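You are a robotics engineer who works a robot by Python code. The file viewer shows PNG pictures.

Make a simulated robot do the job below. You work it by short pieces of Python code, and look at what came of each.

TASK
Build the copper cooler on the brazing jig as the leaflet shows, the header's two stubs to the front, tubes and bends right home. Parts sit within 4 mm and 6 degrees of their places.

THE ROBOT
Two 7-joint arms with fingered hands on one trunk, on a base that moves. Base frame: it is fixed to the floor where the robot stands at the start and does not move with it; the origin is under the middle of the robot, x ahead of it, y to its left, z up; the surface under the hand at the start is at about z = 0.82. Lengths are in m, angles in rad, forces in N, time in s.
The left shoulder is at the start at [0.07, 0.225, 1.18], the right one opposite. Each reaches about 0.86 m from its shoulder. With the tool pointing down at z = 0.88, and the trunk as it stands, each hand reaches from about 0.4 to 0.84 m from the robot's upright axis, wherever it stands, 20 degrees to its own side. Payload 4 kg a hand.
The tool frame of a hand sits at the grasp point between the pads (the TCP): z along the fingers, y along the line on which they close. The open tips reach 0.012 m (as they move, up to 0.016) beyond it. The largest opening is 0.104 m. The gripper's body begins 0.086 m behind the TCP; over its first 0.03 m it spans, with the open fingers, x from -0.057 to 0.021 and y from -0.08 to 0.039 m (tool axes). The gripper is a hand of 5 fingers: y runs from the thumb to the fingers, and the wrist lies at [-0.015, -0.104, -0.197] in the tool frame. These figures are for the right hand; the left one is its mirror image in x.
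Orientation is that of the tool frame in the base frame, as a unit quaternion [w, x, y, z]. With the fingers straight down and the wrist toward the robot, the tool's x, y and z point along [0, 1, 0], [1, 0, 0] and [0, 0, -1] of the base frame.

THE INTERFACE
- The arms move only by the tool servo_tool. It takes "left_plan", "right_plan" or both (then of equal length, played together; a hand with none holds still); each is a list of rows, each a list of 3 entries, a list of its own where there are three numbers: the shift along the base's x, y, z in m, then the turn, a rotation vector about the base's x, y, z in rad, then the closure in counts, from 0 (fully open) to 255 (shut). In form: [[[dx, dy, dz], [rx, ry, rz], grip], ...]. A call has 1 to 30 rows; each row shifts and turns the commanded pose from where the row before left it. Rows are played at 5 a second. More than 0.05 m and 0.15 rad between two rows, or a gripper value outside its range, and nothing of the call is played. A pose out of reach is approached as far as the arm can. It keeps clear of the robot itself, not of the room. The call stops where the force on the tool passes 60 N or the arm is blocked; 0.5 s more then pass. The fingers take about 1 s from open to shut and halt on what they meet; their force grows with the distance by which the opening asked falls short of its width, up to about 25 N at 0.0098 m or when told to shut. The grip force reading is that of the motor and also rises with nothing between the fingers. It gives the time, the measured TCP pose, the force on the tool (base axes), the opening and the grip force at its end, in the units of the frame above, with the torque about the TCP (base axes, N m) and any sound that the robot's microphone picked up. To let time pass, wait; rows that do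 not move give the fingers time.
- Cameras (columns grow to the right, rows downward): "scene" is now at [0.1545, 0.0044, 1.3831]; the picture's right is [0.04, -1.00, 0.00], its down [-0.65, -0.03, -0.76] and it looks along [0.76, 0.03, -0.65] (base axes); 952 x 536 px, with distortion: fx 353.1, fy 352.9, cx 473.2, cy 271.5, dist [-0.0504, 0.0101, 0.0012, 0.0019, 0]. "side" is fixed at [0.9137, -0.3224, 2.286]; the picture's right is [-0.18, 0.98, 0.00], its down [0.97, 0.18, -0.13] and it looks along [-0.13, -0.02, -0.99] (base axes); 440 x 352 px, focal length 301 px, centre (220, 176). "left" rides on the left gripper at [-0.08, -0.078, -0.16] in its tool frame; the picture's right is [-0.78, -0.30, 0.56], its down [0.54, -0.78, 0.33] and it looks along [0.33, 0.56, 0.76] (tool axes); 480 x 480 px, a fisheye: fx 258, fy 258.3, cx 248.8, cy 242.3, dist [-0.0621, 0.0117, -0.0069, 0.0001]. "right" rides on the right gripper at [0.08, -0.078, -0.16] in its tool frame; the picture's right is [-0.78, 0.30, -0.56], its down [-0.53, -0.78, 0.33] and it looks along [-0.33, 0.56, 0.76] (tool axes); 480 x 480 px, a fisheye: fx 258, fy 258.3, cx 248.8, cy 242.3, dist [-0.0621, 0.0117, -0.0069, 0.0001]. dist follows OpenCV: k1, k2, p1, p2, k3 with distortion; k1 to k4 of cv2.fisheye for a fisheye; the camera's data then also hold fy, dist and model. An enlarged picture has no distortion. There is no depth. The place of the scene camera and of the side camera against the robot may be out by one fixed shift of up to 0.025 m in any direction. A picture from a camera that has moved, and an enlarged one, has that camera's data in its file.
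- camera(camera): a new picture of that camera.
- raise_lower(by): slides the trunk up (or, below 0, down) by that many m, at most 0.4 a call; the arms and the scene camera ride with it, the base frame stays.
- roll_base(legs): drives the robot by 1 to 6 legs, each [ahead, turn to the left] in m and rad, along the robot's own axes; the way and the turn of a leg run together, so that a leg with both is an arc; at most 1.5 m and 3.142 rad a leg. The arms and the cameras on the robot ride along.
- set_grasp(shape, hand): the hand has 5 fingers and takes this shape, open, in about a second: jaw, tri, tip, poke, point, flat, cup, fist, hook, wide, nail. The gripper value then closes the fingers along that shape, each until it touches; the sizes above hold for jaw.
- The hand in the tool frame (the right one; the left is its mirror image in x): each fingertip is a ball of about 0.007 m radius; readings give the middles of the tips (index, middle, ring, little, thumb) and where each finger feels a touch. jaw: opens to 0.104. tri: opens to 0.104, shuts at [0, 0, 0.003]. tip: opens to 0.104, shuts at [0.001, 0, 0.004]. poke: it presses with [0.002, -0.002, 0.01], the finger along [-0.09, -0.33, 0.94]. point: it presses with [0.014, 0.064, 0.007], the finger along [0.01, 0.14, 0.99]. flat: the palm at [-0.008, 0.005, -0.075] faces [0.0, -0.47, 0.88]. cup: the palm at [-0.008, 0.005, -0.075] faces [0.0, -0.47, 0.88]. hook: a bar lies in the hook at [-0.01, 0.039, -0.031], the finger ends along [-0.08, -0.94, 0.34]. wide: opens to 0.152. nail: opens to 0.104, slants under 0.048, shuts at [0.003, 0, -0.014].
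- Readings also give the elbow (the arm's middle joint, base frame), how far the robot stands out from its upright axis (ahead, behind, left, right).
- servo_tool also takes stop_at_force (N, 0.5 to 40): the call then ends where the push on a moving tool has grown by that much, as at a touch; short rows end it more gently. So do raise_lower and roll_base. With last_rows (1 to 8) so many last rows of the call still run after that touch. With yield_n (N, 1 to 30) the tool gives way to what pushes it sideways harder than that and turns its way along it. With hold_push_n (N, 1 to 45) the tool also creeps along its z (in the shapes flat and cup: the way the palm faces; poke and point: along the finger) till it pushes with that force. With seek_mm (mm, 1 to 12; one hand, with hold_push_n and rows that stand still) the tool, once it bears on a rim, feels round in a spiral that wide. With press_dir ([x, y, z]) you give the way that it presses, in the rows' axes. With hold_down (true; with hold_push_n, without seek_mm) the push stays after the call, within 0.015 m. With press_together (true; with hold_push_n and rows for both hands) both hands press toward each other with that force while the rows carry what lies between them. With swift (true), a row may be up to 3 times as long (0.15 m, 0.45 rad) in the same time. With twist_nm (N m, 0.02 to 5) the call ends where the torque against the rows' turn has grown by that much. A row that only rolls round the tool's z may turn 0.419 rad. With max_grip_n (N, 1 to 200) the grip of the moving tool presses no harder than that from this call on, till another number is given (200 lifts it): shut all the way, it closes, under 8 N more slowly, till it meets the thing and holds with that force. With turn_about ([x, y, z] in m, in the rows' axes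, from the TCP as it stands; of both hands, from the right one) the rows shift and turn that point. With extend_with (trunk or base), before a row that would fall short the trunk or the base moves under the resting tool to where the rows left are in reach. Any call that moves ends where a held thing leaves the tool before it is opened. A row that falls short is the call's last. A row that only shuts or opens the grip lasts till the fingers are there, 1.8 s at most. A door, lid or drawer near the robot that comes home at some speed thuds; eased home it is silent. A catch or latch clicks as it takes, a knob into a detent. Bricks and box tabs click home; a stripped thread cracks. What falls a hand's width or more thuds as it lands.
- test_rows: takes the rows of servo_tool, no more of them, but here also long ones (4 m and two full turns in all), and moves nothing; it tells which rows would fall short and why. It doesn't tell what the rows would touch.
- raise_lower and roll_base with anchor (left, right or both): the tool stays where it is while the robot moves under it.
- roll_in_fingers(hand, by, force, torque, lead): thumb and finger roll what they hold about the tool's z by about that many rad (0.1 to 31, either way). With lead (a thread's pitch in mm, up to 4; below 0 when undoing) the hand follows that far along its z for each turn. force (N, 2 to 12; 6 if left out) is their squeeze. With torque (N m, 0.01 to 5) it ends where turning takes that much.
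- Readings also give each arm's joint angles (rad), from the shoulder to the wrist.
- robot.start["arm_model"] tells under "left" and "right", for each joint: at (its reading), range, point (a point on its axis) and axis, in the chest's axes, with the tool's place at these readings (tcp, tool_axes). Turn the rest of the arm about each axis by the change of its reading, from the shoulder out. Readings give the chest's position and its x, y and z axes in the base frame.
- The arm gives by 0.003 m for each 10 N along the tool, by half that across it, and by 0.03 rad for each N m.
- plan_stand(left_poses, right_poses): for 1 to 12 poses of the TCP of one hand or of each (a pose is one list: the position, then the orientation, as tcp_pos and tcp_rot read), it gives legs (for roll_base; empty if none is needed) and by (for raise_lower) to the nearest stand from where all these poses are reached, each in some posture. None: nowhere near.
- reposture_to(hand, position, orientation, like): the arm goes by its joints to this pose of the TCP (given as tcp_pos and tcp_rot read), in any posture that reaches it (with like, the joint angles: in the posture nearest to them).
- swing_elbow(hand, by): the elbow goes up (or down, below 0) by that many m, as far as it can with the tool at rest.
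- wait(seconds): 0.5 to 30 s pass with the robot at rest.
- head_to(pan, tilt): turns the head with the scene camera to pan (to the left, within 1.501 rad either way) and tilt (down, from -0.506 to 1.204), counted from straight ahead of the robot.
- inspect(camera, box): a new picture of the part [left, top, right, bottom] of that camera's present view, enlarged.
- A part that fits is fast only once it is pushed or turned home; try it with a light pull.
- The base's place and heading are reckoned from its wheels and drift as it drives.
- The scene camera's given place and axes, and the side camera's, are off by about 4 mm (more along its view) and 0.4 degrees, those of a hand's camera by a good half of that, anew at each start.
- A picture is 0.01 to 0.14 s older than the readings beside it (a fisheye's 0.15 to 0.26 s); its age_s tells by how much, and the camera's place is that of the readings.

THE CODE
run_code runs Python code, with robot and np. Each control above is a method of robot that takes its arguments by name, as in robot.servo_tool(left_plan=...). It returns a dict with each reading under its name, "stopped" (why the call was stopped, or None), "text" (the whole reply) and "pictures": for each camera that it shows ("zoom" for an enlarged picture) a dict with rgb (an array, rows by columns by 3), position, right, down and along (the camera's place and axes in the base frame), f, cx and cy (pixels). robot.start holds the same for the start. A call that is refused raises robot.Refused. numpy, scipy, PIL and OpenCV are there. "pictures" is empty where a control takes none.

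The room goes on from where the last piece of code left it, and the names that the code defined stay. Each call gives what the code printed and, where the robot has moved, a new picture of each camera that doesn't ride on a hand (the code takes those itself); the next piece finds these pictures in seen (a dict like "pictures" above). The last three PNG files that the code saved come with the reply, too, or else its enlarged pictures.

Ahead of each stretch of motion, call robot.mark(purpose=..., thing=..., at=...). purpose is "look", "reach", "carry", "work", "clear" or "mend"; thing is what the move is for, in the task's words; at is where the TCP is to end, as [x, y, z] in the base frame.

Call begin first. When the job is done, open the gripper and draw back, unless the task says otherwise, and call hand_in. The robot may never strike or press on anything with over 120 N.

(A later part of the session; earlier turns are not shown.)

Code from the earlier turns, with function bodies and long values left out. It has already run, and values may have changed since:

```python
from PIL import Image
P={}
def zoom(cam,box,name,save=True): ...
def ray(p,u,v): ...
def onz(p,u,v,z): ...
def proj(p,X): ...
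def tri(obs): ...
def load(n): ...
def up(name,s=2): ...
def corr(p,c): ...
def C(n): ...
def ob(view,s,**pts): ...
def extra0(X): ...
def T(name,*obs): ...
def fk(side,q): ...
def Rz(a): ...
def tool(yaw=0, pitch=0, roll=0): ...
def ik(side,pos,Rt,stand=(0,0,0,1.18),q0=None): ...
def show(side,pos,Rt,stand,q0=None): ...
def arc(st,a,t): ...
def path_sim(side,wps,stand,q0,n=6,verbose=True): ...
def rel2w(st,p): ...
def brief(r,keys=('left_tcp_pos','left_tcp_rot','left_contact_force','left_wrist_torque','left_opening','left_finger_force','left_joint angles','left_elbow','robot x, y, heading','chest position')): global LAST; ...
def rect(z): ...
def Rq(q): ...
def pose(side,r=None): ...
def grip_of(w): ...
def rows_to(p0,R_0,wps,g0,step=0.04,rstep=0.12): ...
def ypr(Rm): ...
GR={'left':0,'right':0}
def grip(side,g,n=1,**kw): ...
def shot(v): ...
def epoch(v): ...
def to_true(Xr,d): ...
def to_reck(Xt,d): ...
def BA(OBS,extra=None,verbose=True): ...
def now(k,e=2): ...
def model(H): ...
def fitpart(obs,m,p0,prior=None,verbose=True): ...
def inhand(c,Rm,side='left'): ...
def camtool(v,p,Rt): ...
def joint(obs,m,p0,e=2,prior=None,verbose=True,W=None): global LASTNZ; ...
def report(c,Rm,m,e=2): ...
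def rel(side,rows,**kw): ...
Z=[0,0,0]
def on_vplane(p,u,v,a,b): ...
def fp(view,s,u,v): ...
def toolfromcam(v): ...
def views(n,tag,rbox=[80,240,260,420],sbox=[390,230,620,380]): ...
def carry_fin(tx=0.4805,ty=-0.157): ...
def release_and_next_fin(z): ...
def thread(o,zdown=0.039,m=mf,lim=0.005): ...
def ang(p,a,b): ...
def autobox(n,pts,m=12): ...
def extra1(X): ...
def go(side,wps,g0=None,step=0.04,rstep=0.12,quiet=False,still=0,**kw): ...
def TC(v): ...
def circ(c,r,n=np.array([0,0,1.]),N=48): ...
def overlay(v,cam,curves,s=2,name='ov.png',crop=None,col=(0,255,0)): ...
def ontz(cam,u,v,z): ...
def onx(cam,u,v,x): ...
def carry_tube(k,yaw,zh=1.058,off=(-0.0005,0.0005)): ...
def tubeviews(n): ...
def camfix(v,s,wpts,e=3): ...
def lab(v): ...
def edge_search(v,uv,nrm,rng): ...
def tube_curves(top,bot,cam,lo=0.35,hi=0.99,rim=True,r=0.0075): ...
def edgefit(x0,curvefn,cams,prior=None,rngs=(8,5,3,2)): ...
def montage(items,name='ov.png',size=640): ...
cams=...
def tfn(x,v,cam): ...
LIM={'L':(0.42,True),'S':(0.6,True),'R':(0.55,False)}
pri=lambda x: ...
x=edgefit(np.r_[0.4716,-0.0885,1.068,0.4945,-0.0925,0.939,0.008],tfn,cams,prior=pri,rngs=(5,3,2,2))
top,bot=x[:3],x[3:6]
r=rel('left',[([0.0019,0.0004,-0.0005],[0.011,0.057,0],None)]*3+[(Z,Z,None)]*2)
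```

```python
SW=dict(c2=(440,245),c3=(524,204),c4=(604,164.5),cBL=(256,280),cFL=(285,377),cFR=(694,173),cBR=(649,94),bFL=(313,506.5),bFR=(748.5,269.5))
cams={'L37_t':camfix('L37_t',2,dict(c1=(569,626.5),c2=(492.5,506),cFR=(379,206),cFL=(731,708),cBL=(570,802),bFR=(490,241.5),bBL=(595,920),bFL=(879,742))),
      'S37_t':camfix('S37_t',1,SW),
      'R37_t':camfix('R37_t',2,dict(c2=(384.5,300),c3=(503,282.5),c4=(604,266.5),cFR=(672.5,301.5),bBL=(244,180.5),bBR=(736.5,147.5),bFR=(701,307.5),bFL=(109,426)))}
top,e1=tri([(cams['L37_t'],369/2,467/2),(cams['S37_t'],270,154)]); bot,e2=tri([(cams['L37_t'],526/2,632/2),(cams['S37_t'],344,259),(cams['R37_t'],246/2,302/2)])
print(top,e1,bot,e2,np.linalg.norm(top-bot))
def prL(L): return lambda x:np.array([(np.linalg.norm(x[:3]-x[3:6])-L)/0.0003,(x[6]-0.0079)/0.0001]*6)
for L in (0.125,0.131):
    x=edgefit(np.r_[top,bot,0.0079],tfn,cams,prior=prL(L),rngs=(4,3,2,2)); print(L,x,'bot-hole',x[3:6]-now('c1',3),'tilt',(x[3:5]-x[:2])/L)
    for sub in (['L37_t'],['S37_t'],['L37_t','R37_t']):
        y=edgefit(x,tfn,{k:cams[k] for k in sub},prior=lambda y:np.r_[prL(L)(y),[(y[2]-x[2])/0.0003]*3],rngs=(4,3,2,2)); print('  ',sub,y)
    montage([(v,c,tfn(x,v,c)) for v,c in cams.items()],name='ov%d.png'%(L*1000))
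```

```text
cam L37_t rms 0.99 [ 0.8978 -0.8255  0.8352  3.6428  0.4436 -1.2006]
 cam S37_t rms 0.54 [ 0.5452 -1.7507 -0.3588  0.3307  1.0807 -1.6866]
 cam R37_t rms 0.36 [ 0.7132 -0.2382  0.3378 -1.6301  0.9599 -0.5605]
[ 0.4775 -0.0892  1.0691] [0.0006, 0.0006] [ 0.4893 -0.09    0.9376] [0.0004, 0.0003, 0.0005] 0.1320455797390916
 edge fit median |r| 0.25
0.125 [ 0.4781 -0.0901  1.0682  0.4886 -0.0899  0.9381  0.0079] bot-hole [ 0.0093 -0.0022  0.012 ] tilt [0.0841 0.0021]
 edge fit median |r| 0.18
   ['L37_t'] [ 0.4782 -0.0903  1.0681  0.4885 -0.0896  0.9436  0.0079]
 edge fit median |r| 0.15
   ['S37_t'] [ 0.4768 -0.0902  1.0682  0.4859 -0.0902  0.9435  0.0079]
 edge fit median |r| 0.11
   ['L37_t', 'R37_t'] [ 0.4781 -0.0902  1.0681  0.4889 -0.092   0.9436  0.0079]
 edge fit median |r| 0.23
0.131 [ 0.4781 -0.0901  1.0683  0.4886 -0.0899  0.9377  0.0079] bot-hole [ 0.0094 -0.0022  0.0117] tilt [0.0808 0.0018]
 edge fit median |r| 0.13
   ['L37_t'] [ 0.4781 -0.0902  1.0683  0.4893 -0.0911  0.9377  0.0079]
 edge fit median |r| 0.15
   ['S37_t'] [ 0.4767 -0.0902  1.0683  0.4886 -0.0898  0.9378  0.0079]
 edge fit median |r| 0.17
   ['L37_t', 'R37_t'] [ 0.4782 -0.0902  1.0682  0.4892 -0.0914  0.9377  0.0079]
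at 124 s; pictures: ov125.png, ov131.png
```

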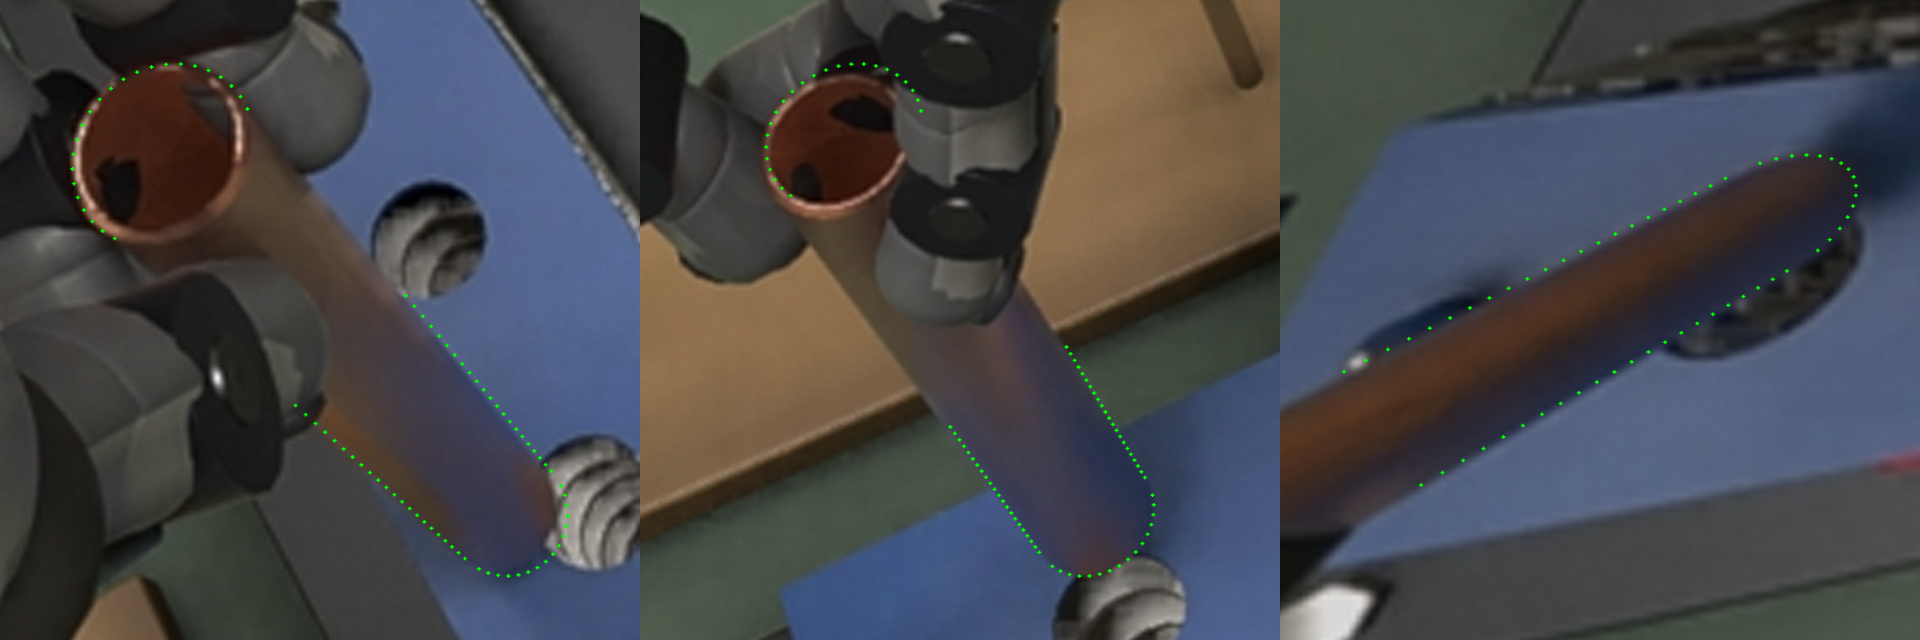

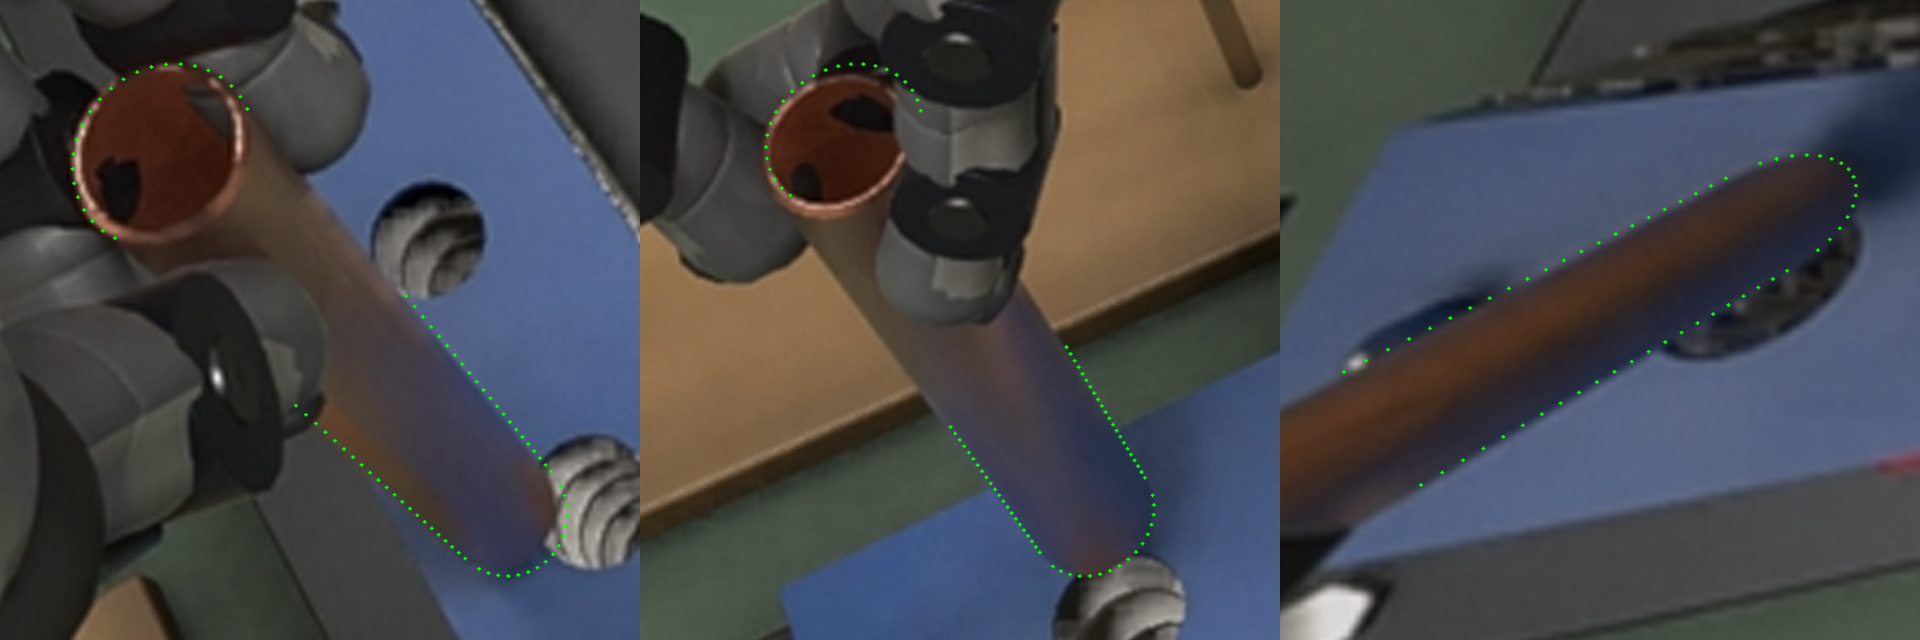

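```python
r=rel('left',[([0.0001,0.0011,-0.003],[0,0.04,0],None)]*2+[(Z,Z,None)]*2)
print(r['left_fingertips'],r['left_joint angles'])
tubeviews(38)
```

```text
stopped: None | clock 125.2
  left_tcp_pos [0.4859, -0.0844, 1.0505]
  left_contact_force [-0.7, 0.4, -0.5]
  left_wrist_torque [-0.01, -0.01, -0.01]
  left_opening 0.0
  >> left_mean force: [-0.35, -0.05, -0.38]
  >> left_touch: [[-0.0099, 0.0119, 0.003], [0.0042, 0.0018, -0.0014], -, -, [-0.0004, -0.0025, 0.0025]]
  >> right_mean force: [0.3, 0.08, -0.21]
  >> left joints allow a turn about the tool's z of: [3.142, -0.873]
  ypr [-1.7526  0.0148 -0.2503]
[[-0.0121, 0.0136, 0.0051], [0.0089, -0.0023, -0.0011], [0.025, -0.0041, -0.0657], [0.0366, -0.0048, -0.0718], [-0.0006, -0.0058, 0.0024]] [1.278, 1.089, -1.295, 2.264, 1.841, -1.061, -0.188]
at 125 s; pictures: scene, side, L38_t.png, S38_t.png, R38_t.png
```

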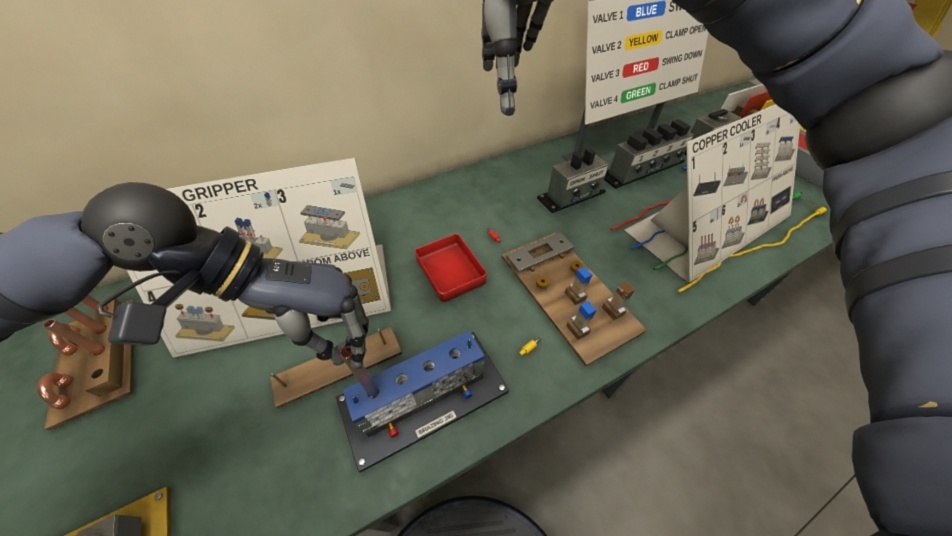

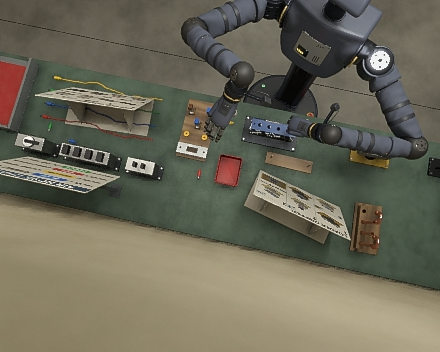

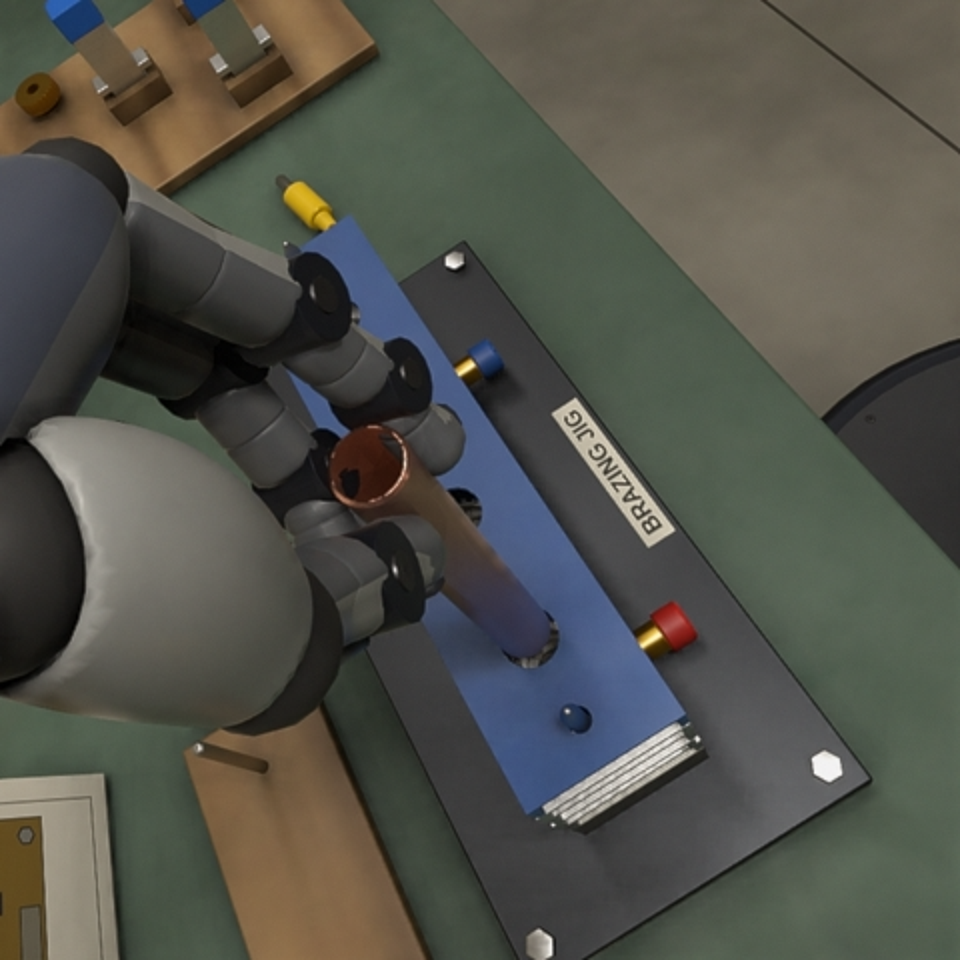

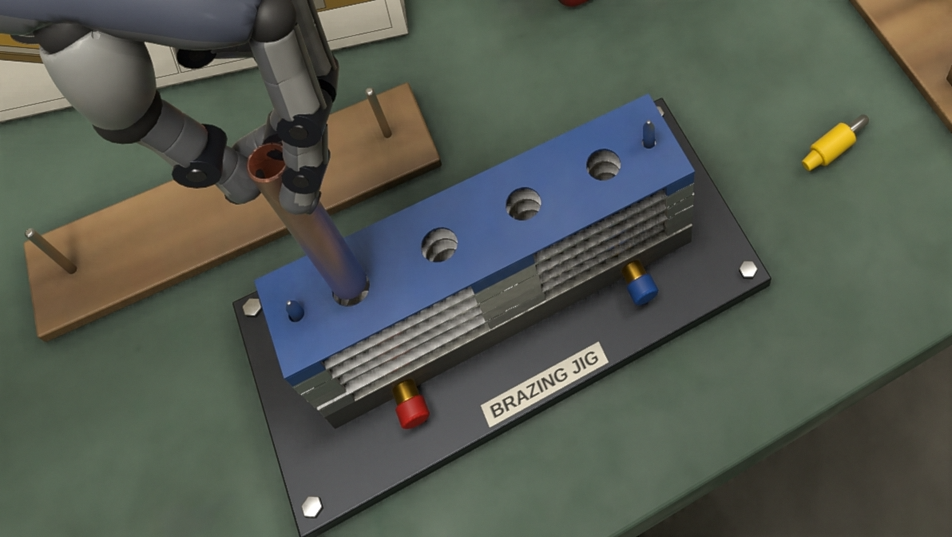

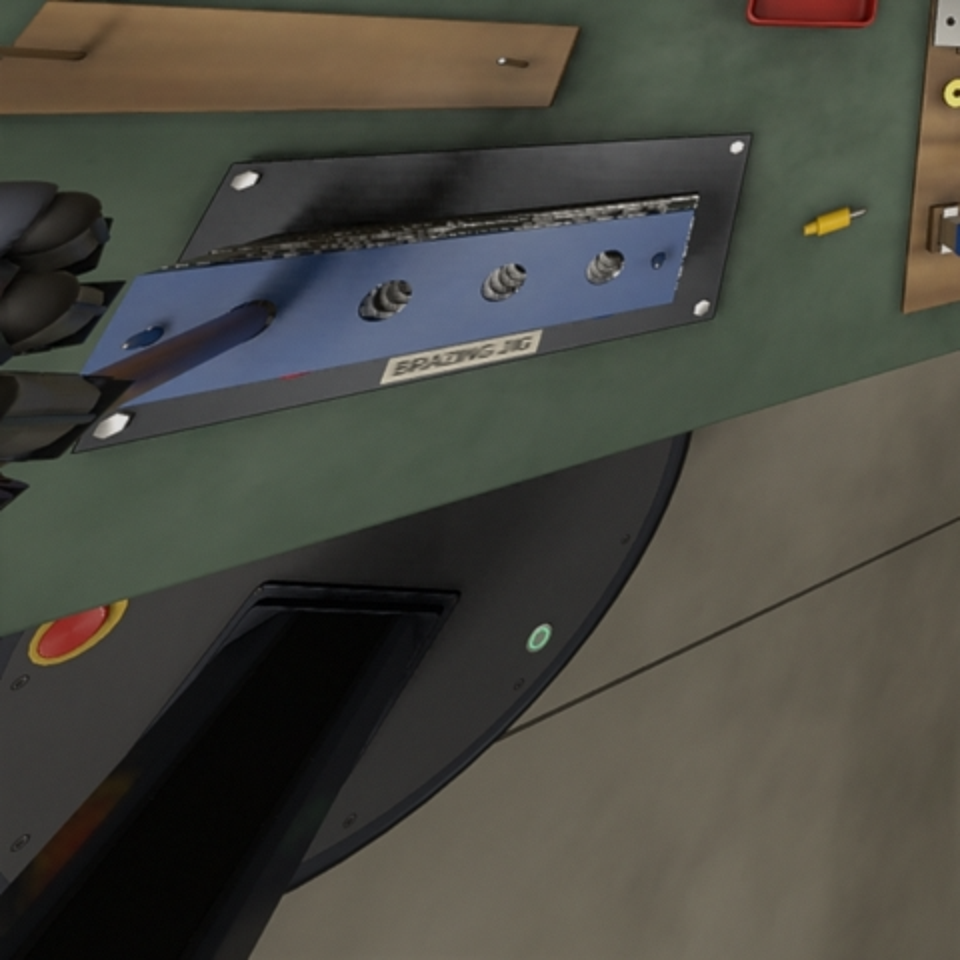

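```python
RW=dict(c2=(385.5,300),c3=(504,282.5),c4=(605,266.5),cFR=(673,301.5),bBL=(245,180.5),bBR=(736.5,147.5),bFR=(701.5,307.5),bFL=(112,425.5))
cams={'L38_t':camfix('L38_t',2,dict(c1=(529,638),cFR=(350,216),cFL=(686,716),cBL=(530,816),bFR=(455,260),bBL=(540,944),bFL=(827,766.5))),
      'S38_t':camfix('S38_t',1,SW),
      'R38_t':camfix('R38_t',2,RW)}
top,e1=tri([(cams['L38_t'],369.5/2,467/2),(cams['S38_t'],267,162)]); bot=onz(cams['L38_t'],526/2,632/2,top[2]-0.131); print(top,e1,bot)
x=edgefit(np.r_[top,bot,0.0079],tfn,cams,prior=prL(0.131),rngs=(3,2,2)); print(x,'bot-hole',x[3:6]-now('c1',3),'tilt',(x[3:5]-x[:2])/0.131)
montage([(v,c,tfn(x,v,c)+[circ(now('c1',3),0.00875)]) for v,c in cams.items()])
```

```text
cam L38_t rms 0.53 [ 0.1777  0.6524  0.6462  2.8971 -1.1489 -3.6122]
 cam S38_t rms 0.54 [ 0.5792 -1.8055 -0.4155  0.2787  1.0691 -1.6678]
 cam R38_t rms 0.31 [-1.1746 -0.4685  0.2926 -1.5432  1.3484 -0.9238]
[ 0.4779 -0.0866  1.0638] [0.0004, 0.0004] [ 0.479  -0.0878  0.9328]
 edge fit median |r| 0.21
[ 0.4781 -0.0873  1.0633  0.4792 -0.0881  0.9323  0.0079] bot-hole [-0.0001 -0.0004  0.0062] tilt [ 0.0082 -0.0061]
at 125 s; pictures: ov.png
```

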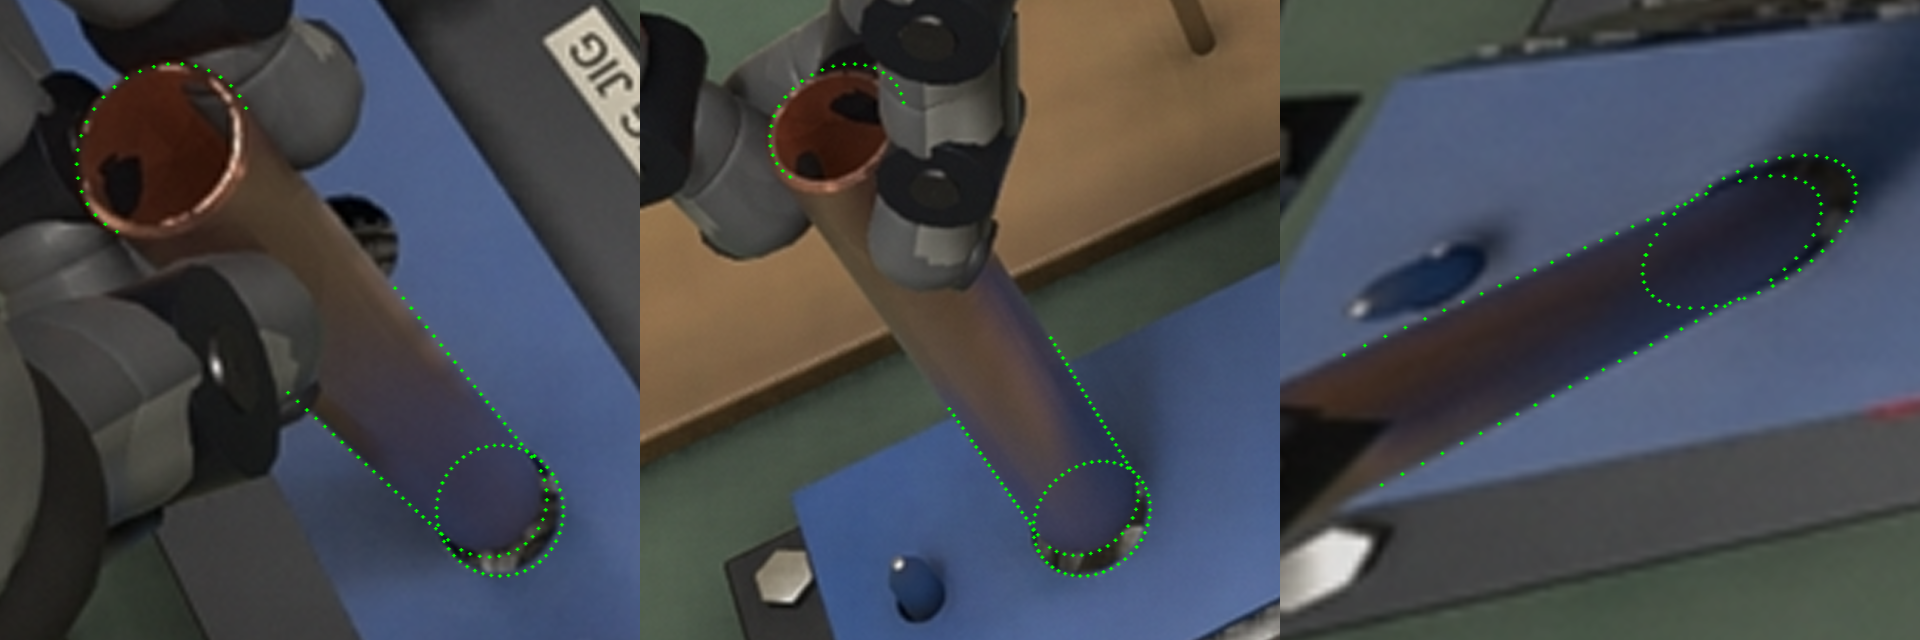

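```python
robot.mark(purpose='work',thing='tube',at=[0.487,-0.085,0.96])
r=rel('left',[([0.0013,-0.0005,-0.003],[0.005,0.009,0],None)]+[([0,0,-0.005],Z,None)]*18,stop_at_force=5)
print(r['left_fingertips'])
zoom('left',[170,170,370,370],'L39_t',False);up('L39_t')
zoom('scene',[310,300,520,470],'S39_t')
```

```text
stopped: stopped in row 19 (left hand): the force on the tool changed by as much as was asked; the commanded pose now lies on the row's line, as far along as the tool got | clock 129.8
  left_tcp_pos [0.4847, -0.0842, 0.9599]
  left_contact_force [-0.8, 2.6, -0.5]
  left_wrist_torque [0.11, 0.16, -0.04]
  left_opening 0.0
  >> left_touch: [[-0.0099, 0.0131, 0.0022], [0.0021, 0.0095, -0.0094], -, -, [-0.0018, 0.0005, 0.0004]]
  >> left joints allow a turn about the tool's z of: [3.142, -2.618]
  >> stopped in row 19 (left hand): the force on the tool changed by as much as was asked; the commanded pose now lies on the row's line, as far along as the tool got
  ypr [-1.7535  0.0086 -0.2691]
[[-0.0132, 0.0132, 0.0061], [0.0104, -0.0106, -0.0047], [0.025, -0.0041, -0.0657], [0.0366, -0.0048, -0.0718], [-0.0031, -0.0026, 0.0004]]
at 130 s; pictures: scene, side, L39_t.png, S39_t.png
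```

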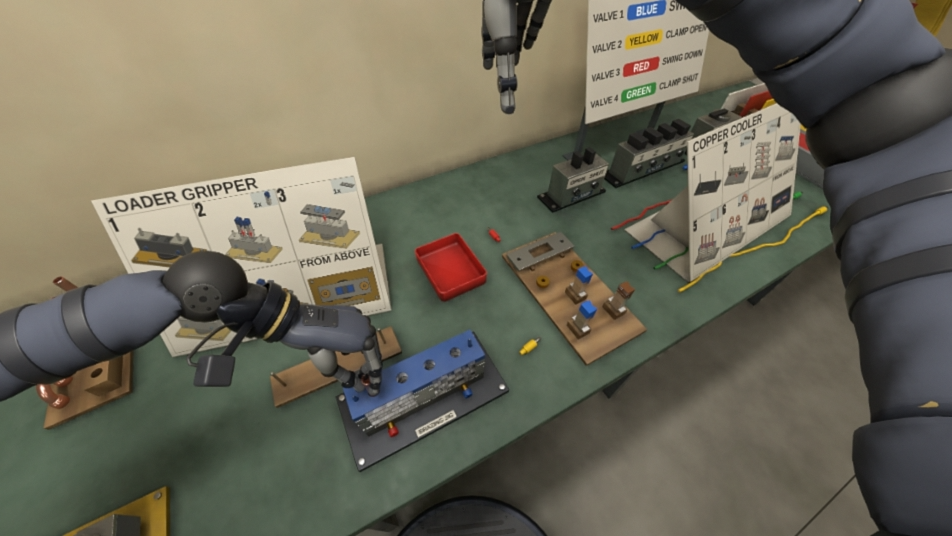

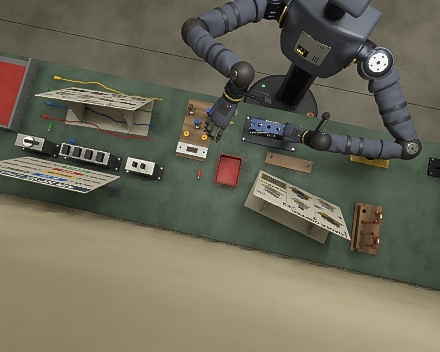

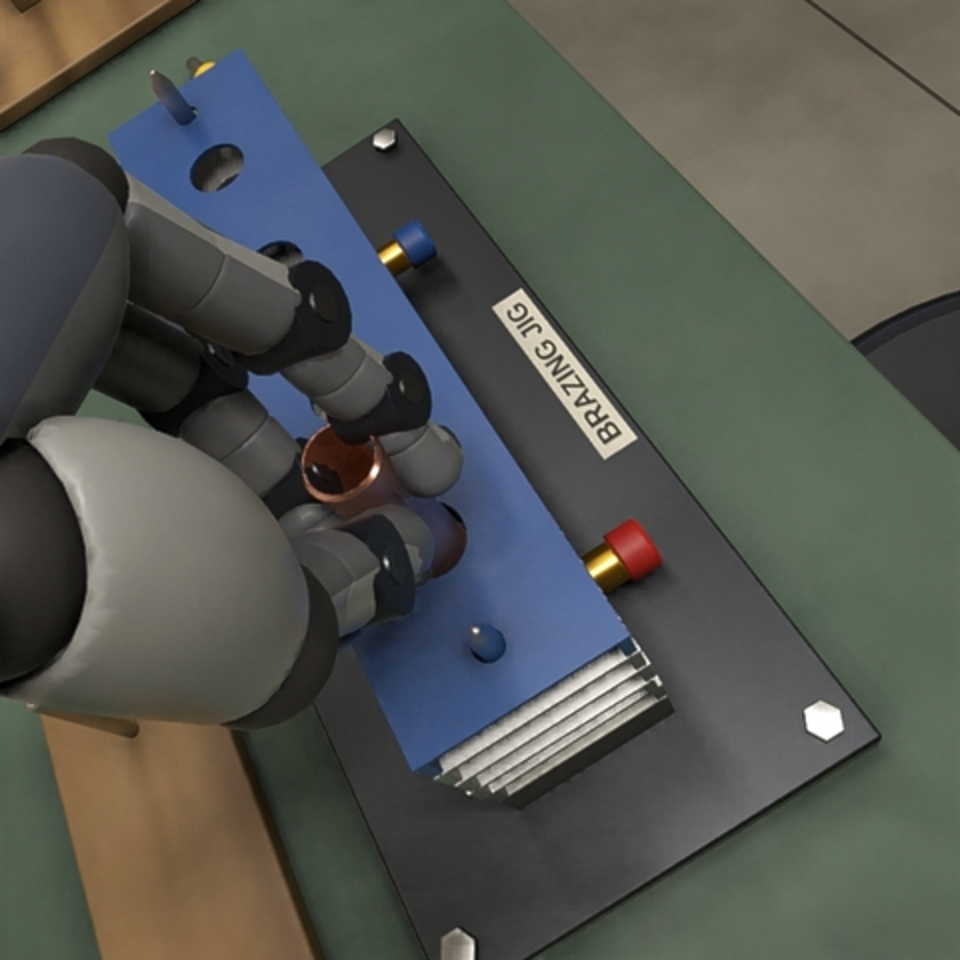

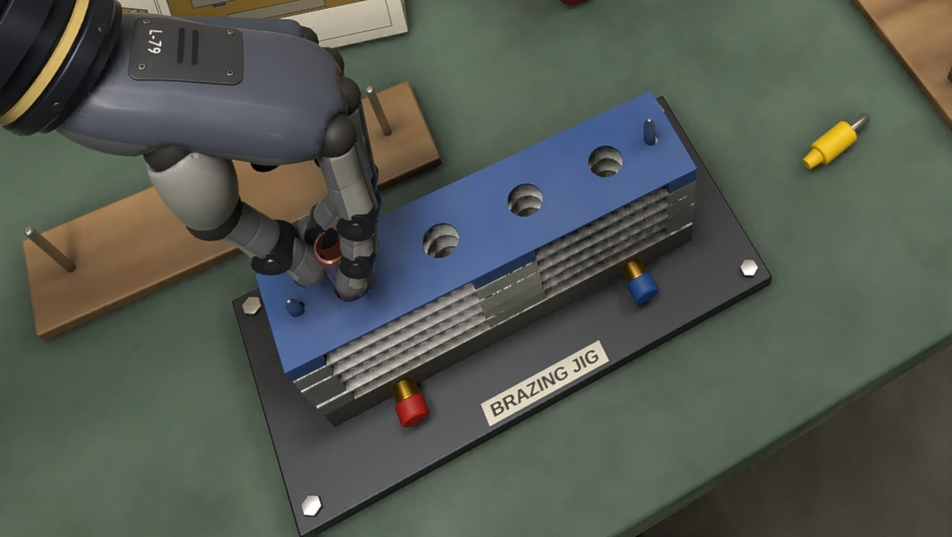

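```python
cams={'L39_t':camfix('L39_t',2,dict(c4=(217,168),cFR=(242,50),cBR=(108,134),cFL=(629,637),cBL=(412,769),bFR=(385,139),bFL=(824,720),tipL=(475,632),tipR=(153,73))),
      'S39_t':camfix('S39_t',1,dict(bFL=(312,505),bFR=(749,268),bBL=(252,304),tipL=(290,299),tipR=(649.5,120),c2=(441,241),c3=(525.5,200),c4=(605.5,161)))}
top,e1=tri([(cams['L39_t'],343/2,464/2),(cams['S39_t'],331,247)]); print(top,e1)
def zline(cam,u,v,xy):
    o,d=ray(cam,u,v); t=((np.array(xy[:2])-o[:2])@d[:2])/(d[:2]@d[:2]); return o+d*t
print(zline(cams['L39_t'],343/2,464/2,(0.4795,-0.088)),zline(cams['S39_t'],331,247,(0.4795,-0.088)))
# socket depth from the empty header picture
p=C('S10_jig'); 
im=Image.fromarray(P['S10_jig']['rgb'][215:300,220:320]).resize((1000,850),Image.BICUBIC); im.save('a.png')
im=Image.fromarray(P['L6_head']['rgb'][160:215,218:273]).resize((880,880),Image.BICUBIC); im.save('b.png')
```

```text
cam L39_t rms 1.47 [-1.3864 -4.33   -0.6593  5.5647  0.3072 -2.8714]
 cam S39_t rms 0.82 [ 0.9361 -0.078  -1.7236 -1.21    2.0386 -0.9744]
[ 0.4808 -0.0893  0.9709] [0.0015, 0.0015]
[ 0.4815 -0.0876  0.9757] [ 0.4796 -0.0886  0.9705]
at 130 s; pictures: a.png, b.png
```

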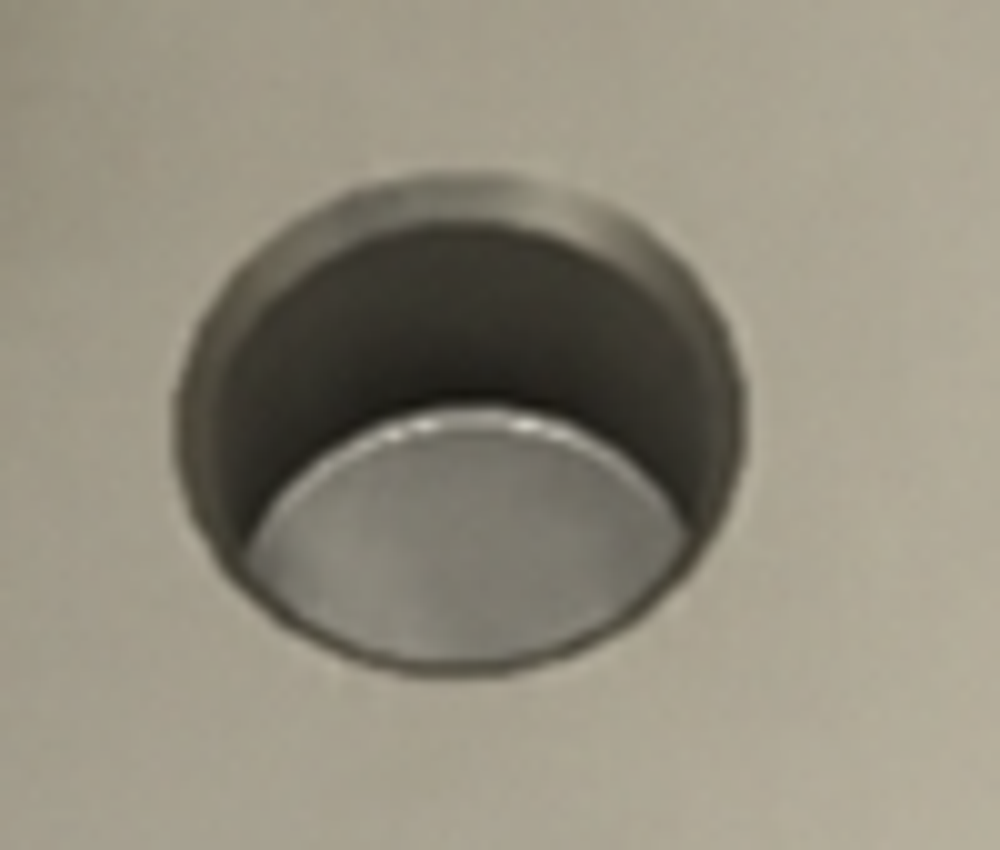

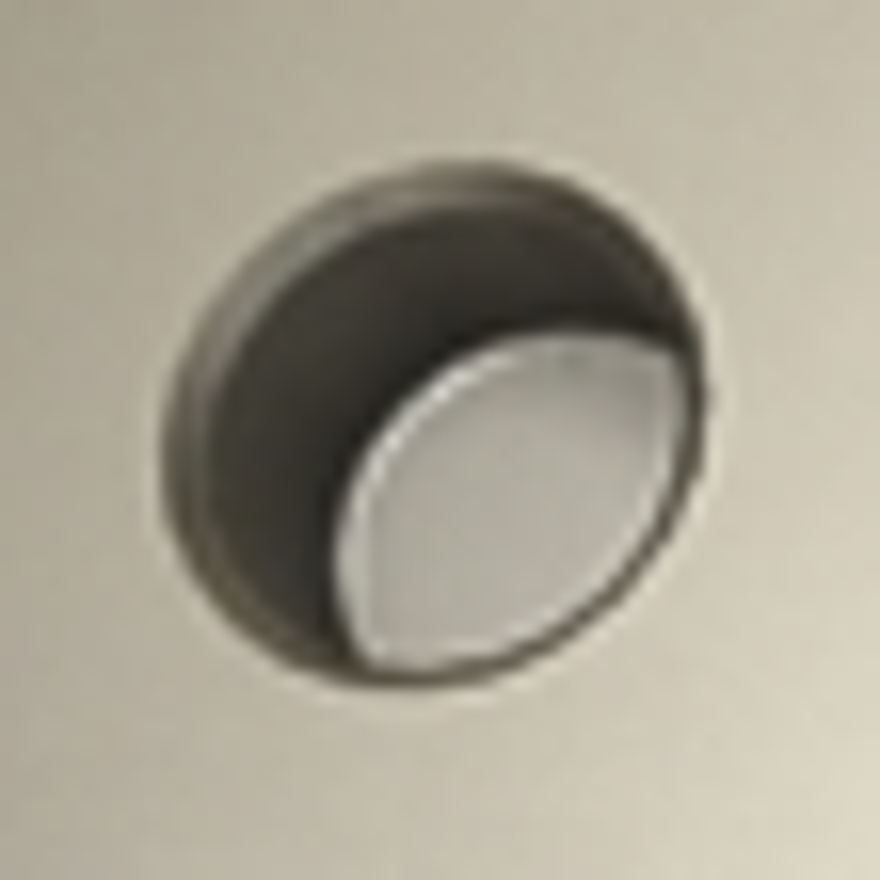

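```python
r=rel('left',[([-0.0002,0.0004,-0.002],Z,None)]+[([0,0,-0.002],Z,None)]*3,stop_at_force=15)
print(r['left_fingertips'],r['left_finger_force'])
zoom('left',[170,170,370,370],'L40_t',False);up('L40_t')
zoom('scene',[330,340,430,420],'S40_t')
```

```text
stopped: stopped in row 4 (left hand): the force on the tool changed by as much as was asked; the commanded pose now lies on the row's line, as far along as the tool got | clock 131.4
  left_tcp_pos [0.4862, -0.0797, 0.9589]
  left_contact_force [-1.0, 10.4, 3.3]
  left_wrist_torque [0.06, -0.01, -0.05]
  left_opening 0.0
  >> left_touch: [[-0.0108, 0.0143, -0.0104], [0.004, 0.0131, -0.0147], -, -, [0.0, 0.0042, -0.0007]]
  >> left joints allow a turn about the tool's z of: [3.142, -2.618]
  >> stopped in row 4 (left hand): the force on the tool changed by as much as was asked; the commanded pose now lies on the row's line, as far along as the tool got
  ypr [-1.7536  0.0079 -0.2612]
[[-0.0145, 0.0062, 0.0033], [0.0105, -0.0094, -0.0041], [0.025, -0.0041, -0.0657], [0.0366, -0.0048, -0.0718], [-0.0009, 0.0008, 0.0003]] 25.0
at 132 s; pictures: scene, side, L40_t.png, S40_t.png
```

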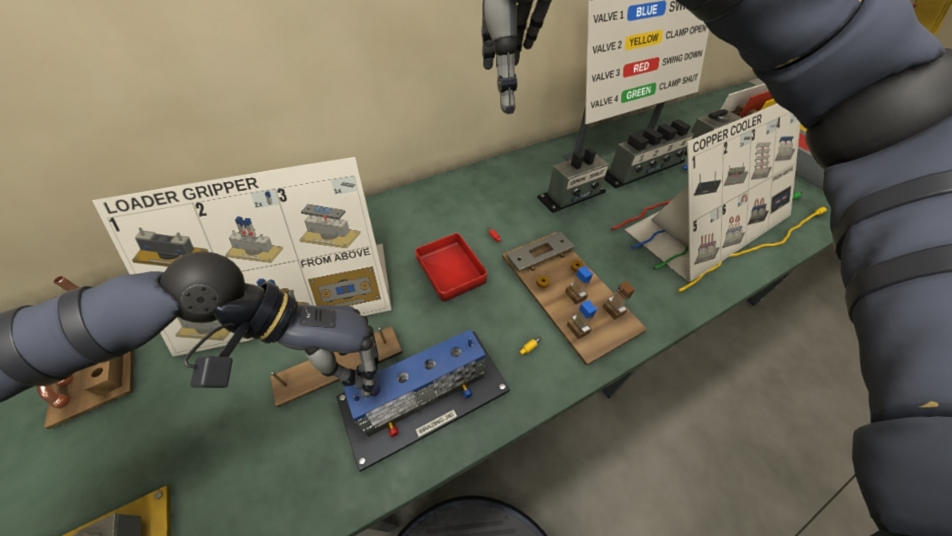

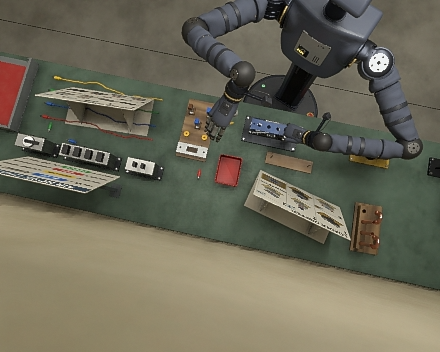

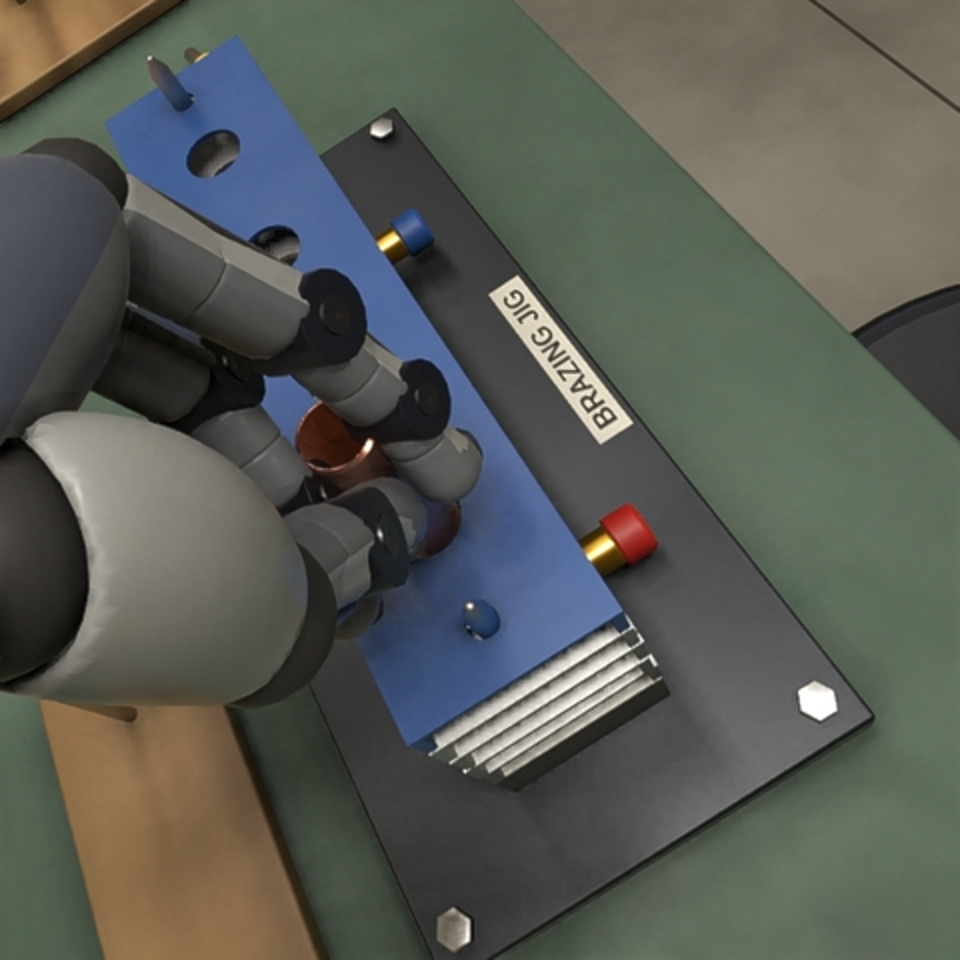

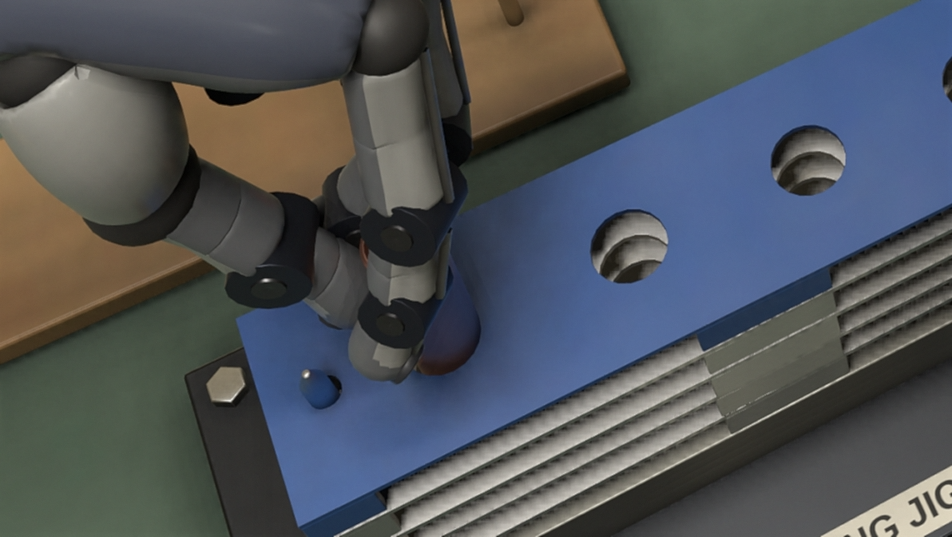

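```python
robot.mark(purpose='mend',thing='tube',at=[0.4795,-0.088,0.995])
r=robot.servo_tool(left_plan=[[Z,Z,165]]); GR['left']=165; brief(r,('left_tcp_pos','left_opening','left_contact_force','left_fingertips'))
p,Rt=pose('left')
r=go('left',[(p+[-0.001,-0.001,0.024],None,165,0.012),([0.4795,-0.088,0.997],tool(-1.75),200,0.02)],still=1)
print(r['left_fingertips'])
zoom('left',[170,170,370,370],'L41_t',False);up('L41_t')
zoom('scene',[310,300,520,470],'S41_t')
zoom('right',[0,300,130,430],'R41_t',False);up('R41_t')
```

```text
stopped: None | clock 133.6
  left_tcp_pos [0.4871, -0.0802, 0.9585]
  left_opening 0.0367
  left_contact_force [-1.4, 0.2, -0.4]
  left_fingertips [[-0.0075, 0.0265, 0.0043], [0.0093, 0.0244, 0.0039], [0.0254, -0.0069, -0.0559], [0.0364, -0.0088, -0.0627], [-0.0003, -0.0255, 0.0018]]
  >> left_mean force: [-0.48, 3.74, 1.44]
  >> right_mean force: [-0.01, 0.01, 0.16]
  >> left joints allow a turn about the tool's z of: [3.142, -2.618]
stopped: None | clock 135.4
  left_tcp_pos [0.4801, -0.0924, 0.9971]
  left_contact_force [-0.4, 0.0, -0.3]
  left_wrist_torque [-0.02, 0.0, 0.02]
  left_opening 0.0213
  left_finger_force 0.1
  left_joint angles [1.199, 1.079, -1.395, 2.416, 1.353, -0.949, -0.021]
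  left_elbow [0.5405, 0.3178, 1.1901]
  chest position [0.1269, -0.054, 1.2482]
  >> left joints allow a turn about the tool's z of: [3.491, -0.175]
  ypr [-1.7451 -0.      0.    ]
[[-0.0086, 0.0157, 0.0043], [0.0096, 0.0154, 0.0031], [0.0254, -0.0069, -0.0559], [0.036, -0.0084, -0.0634], [0.0003, -0.0133, 0.0011]]
at 135 s; pictures: scene, side, L41_t.png, S41_t.png, R41_t.png
```

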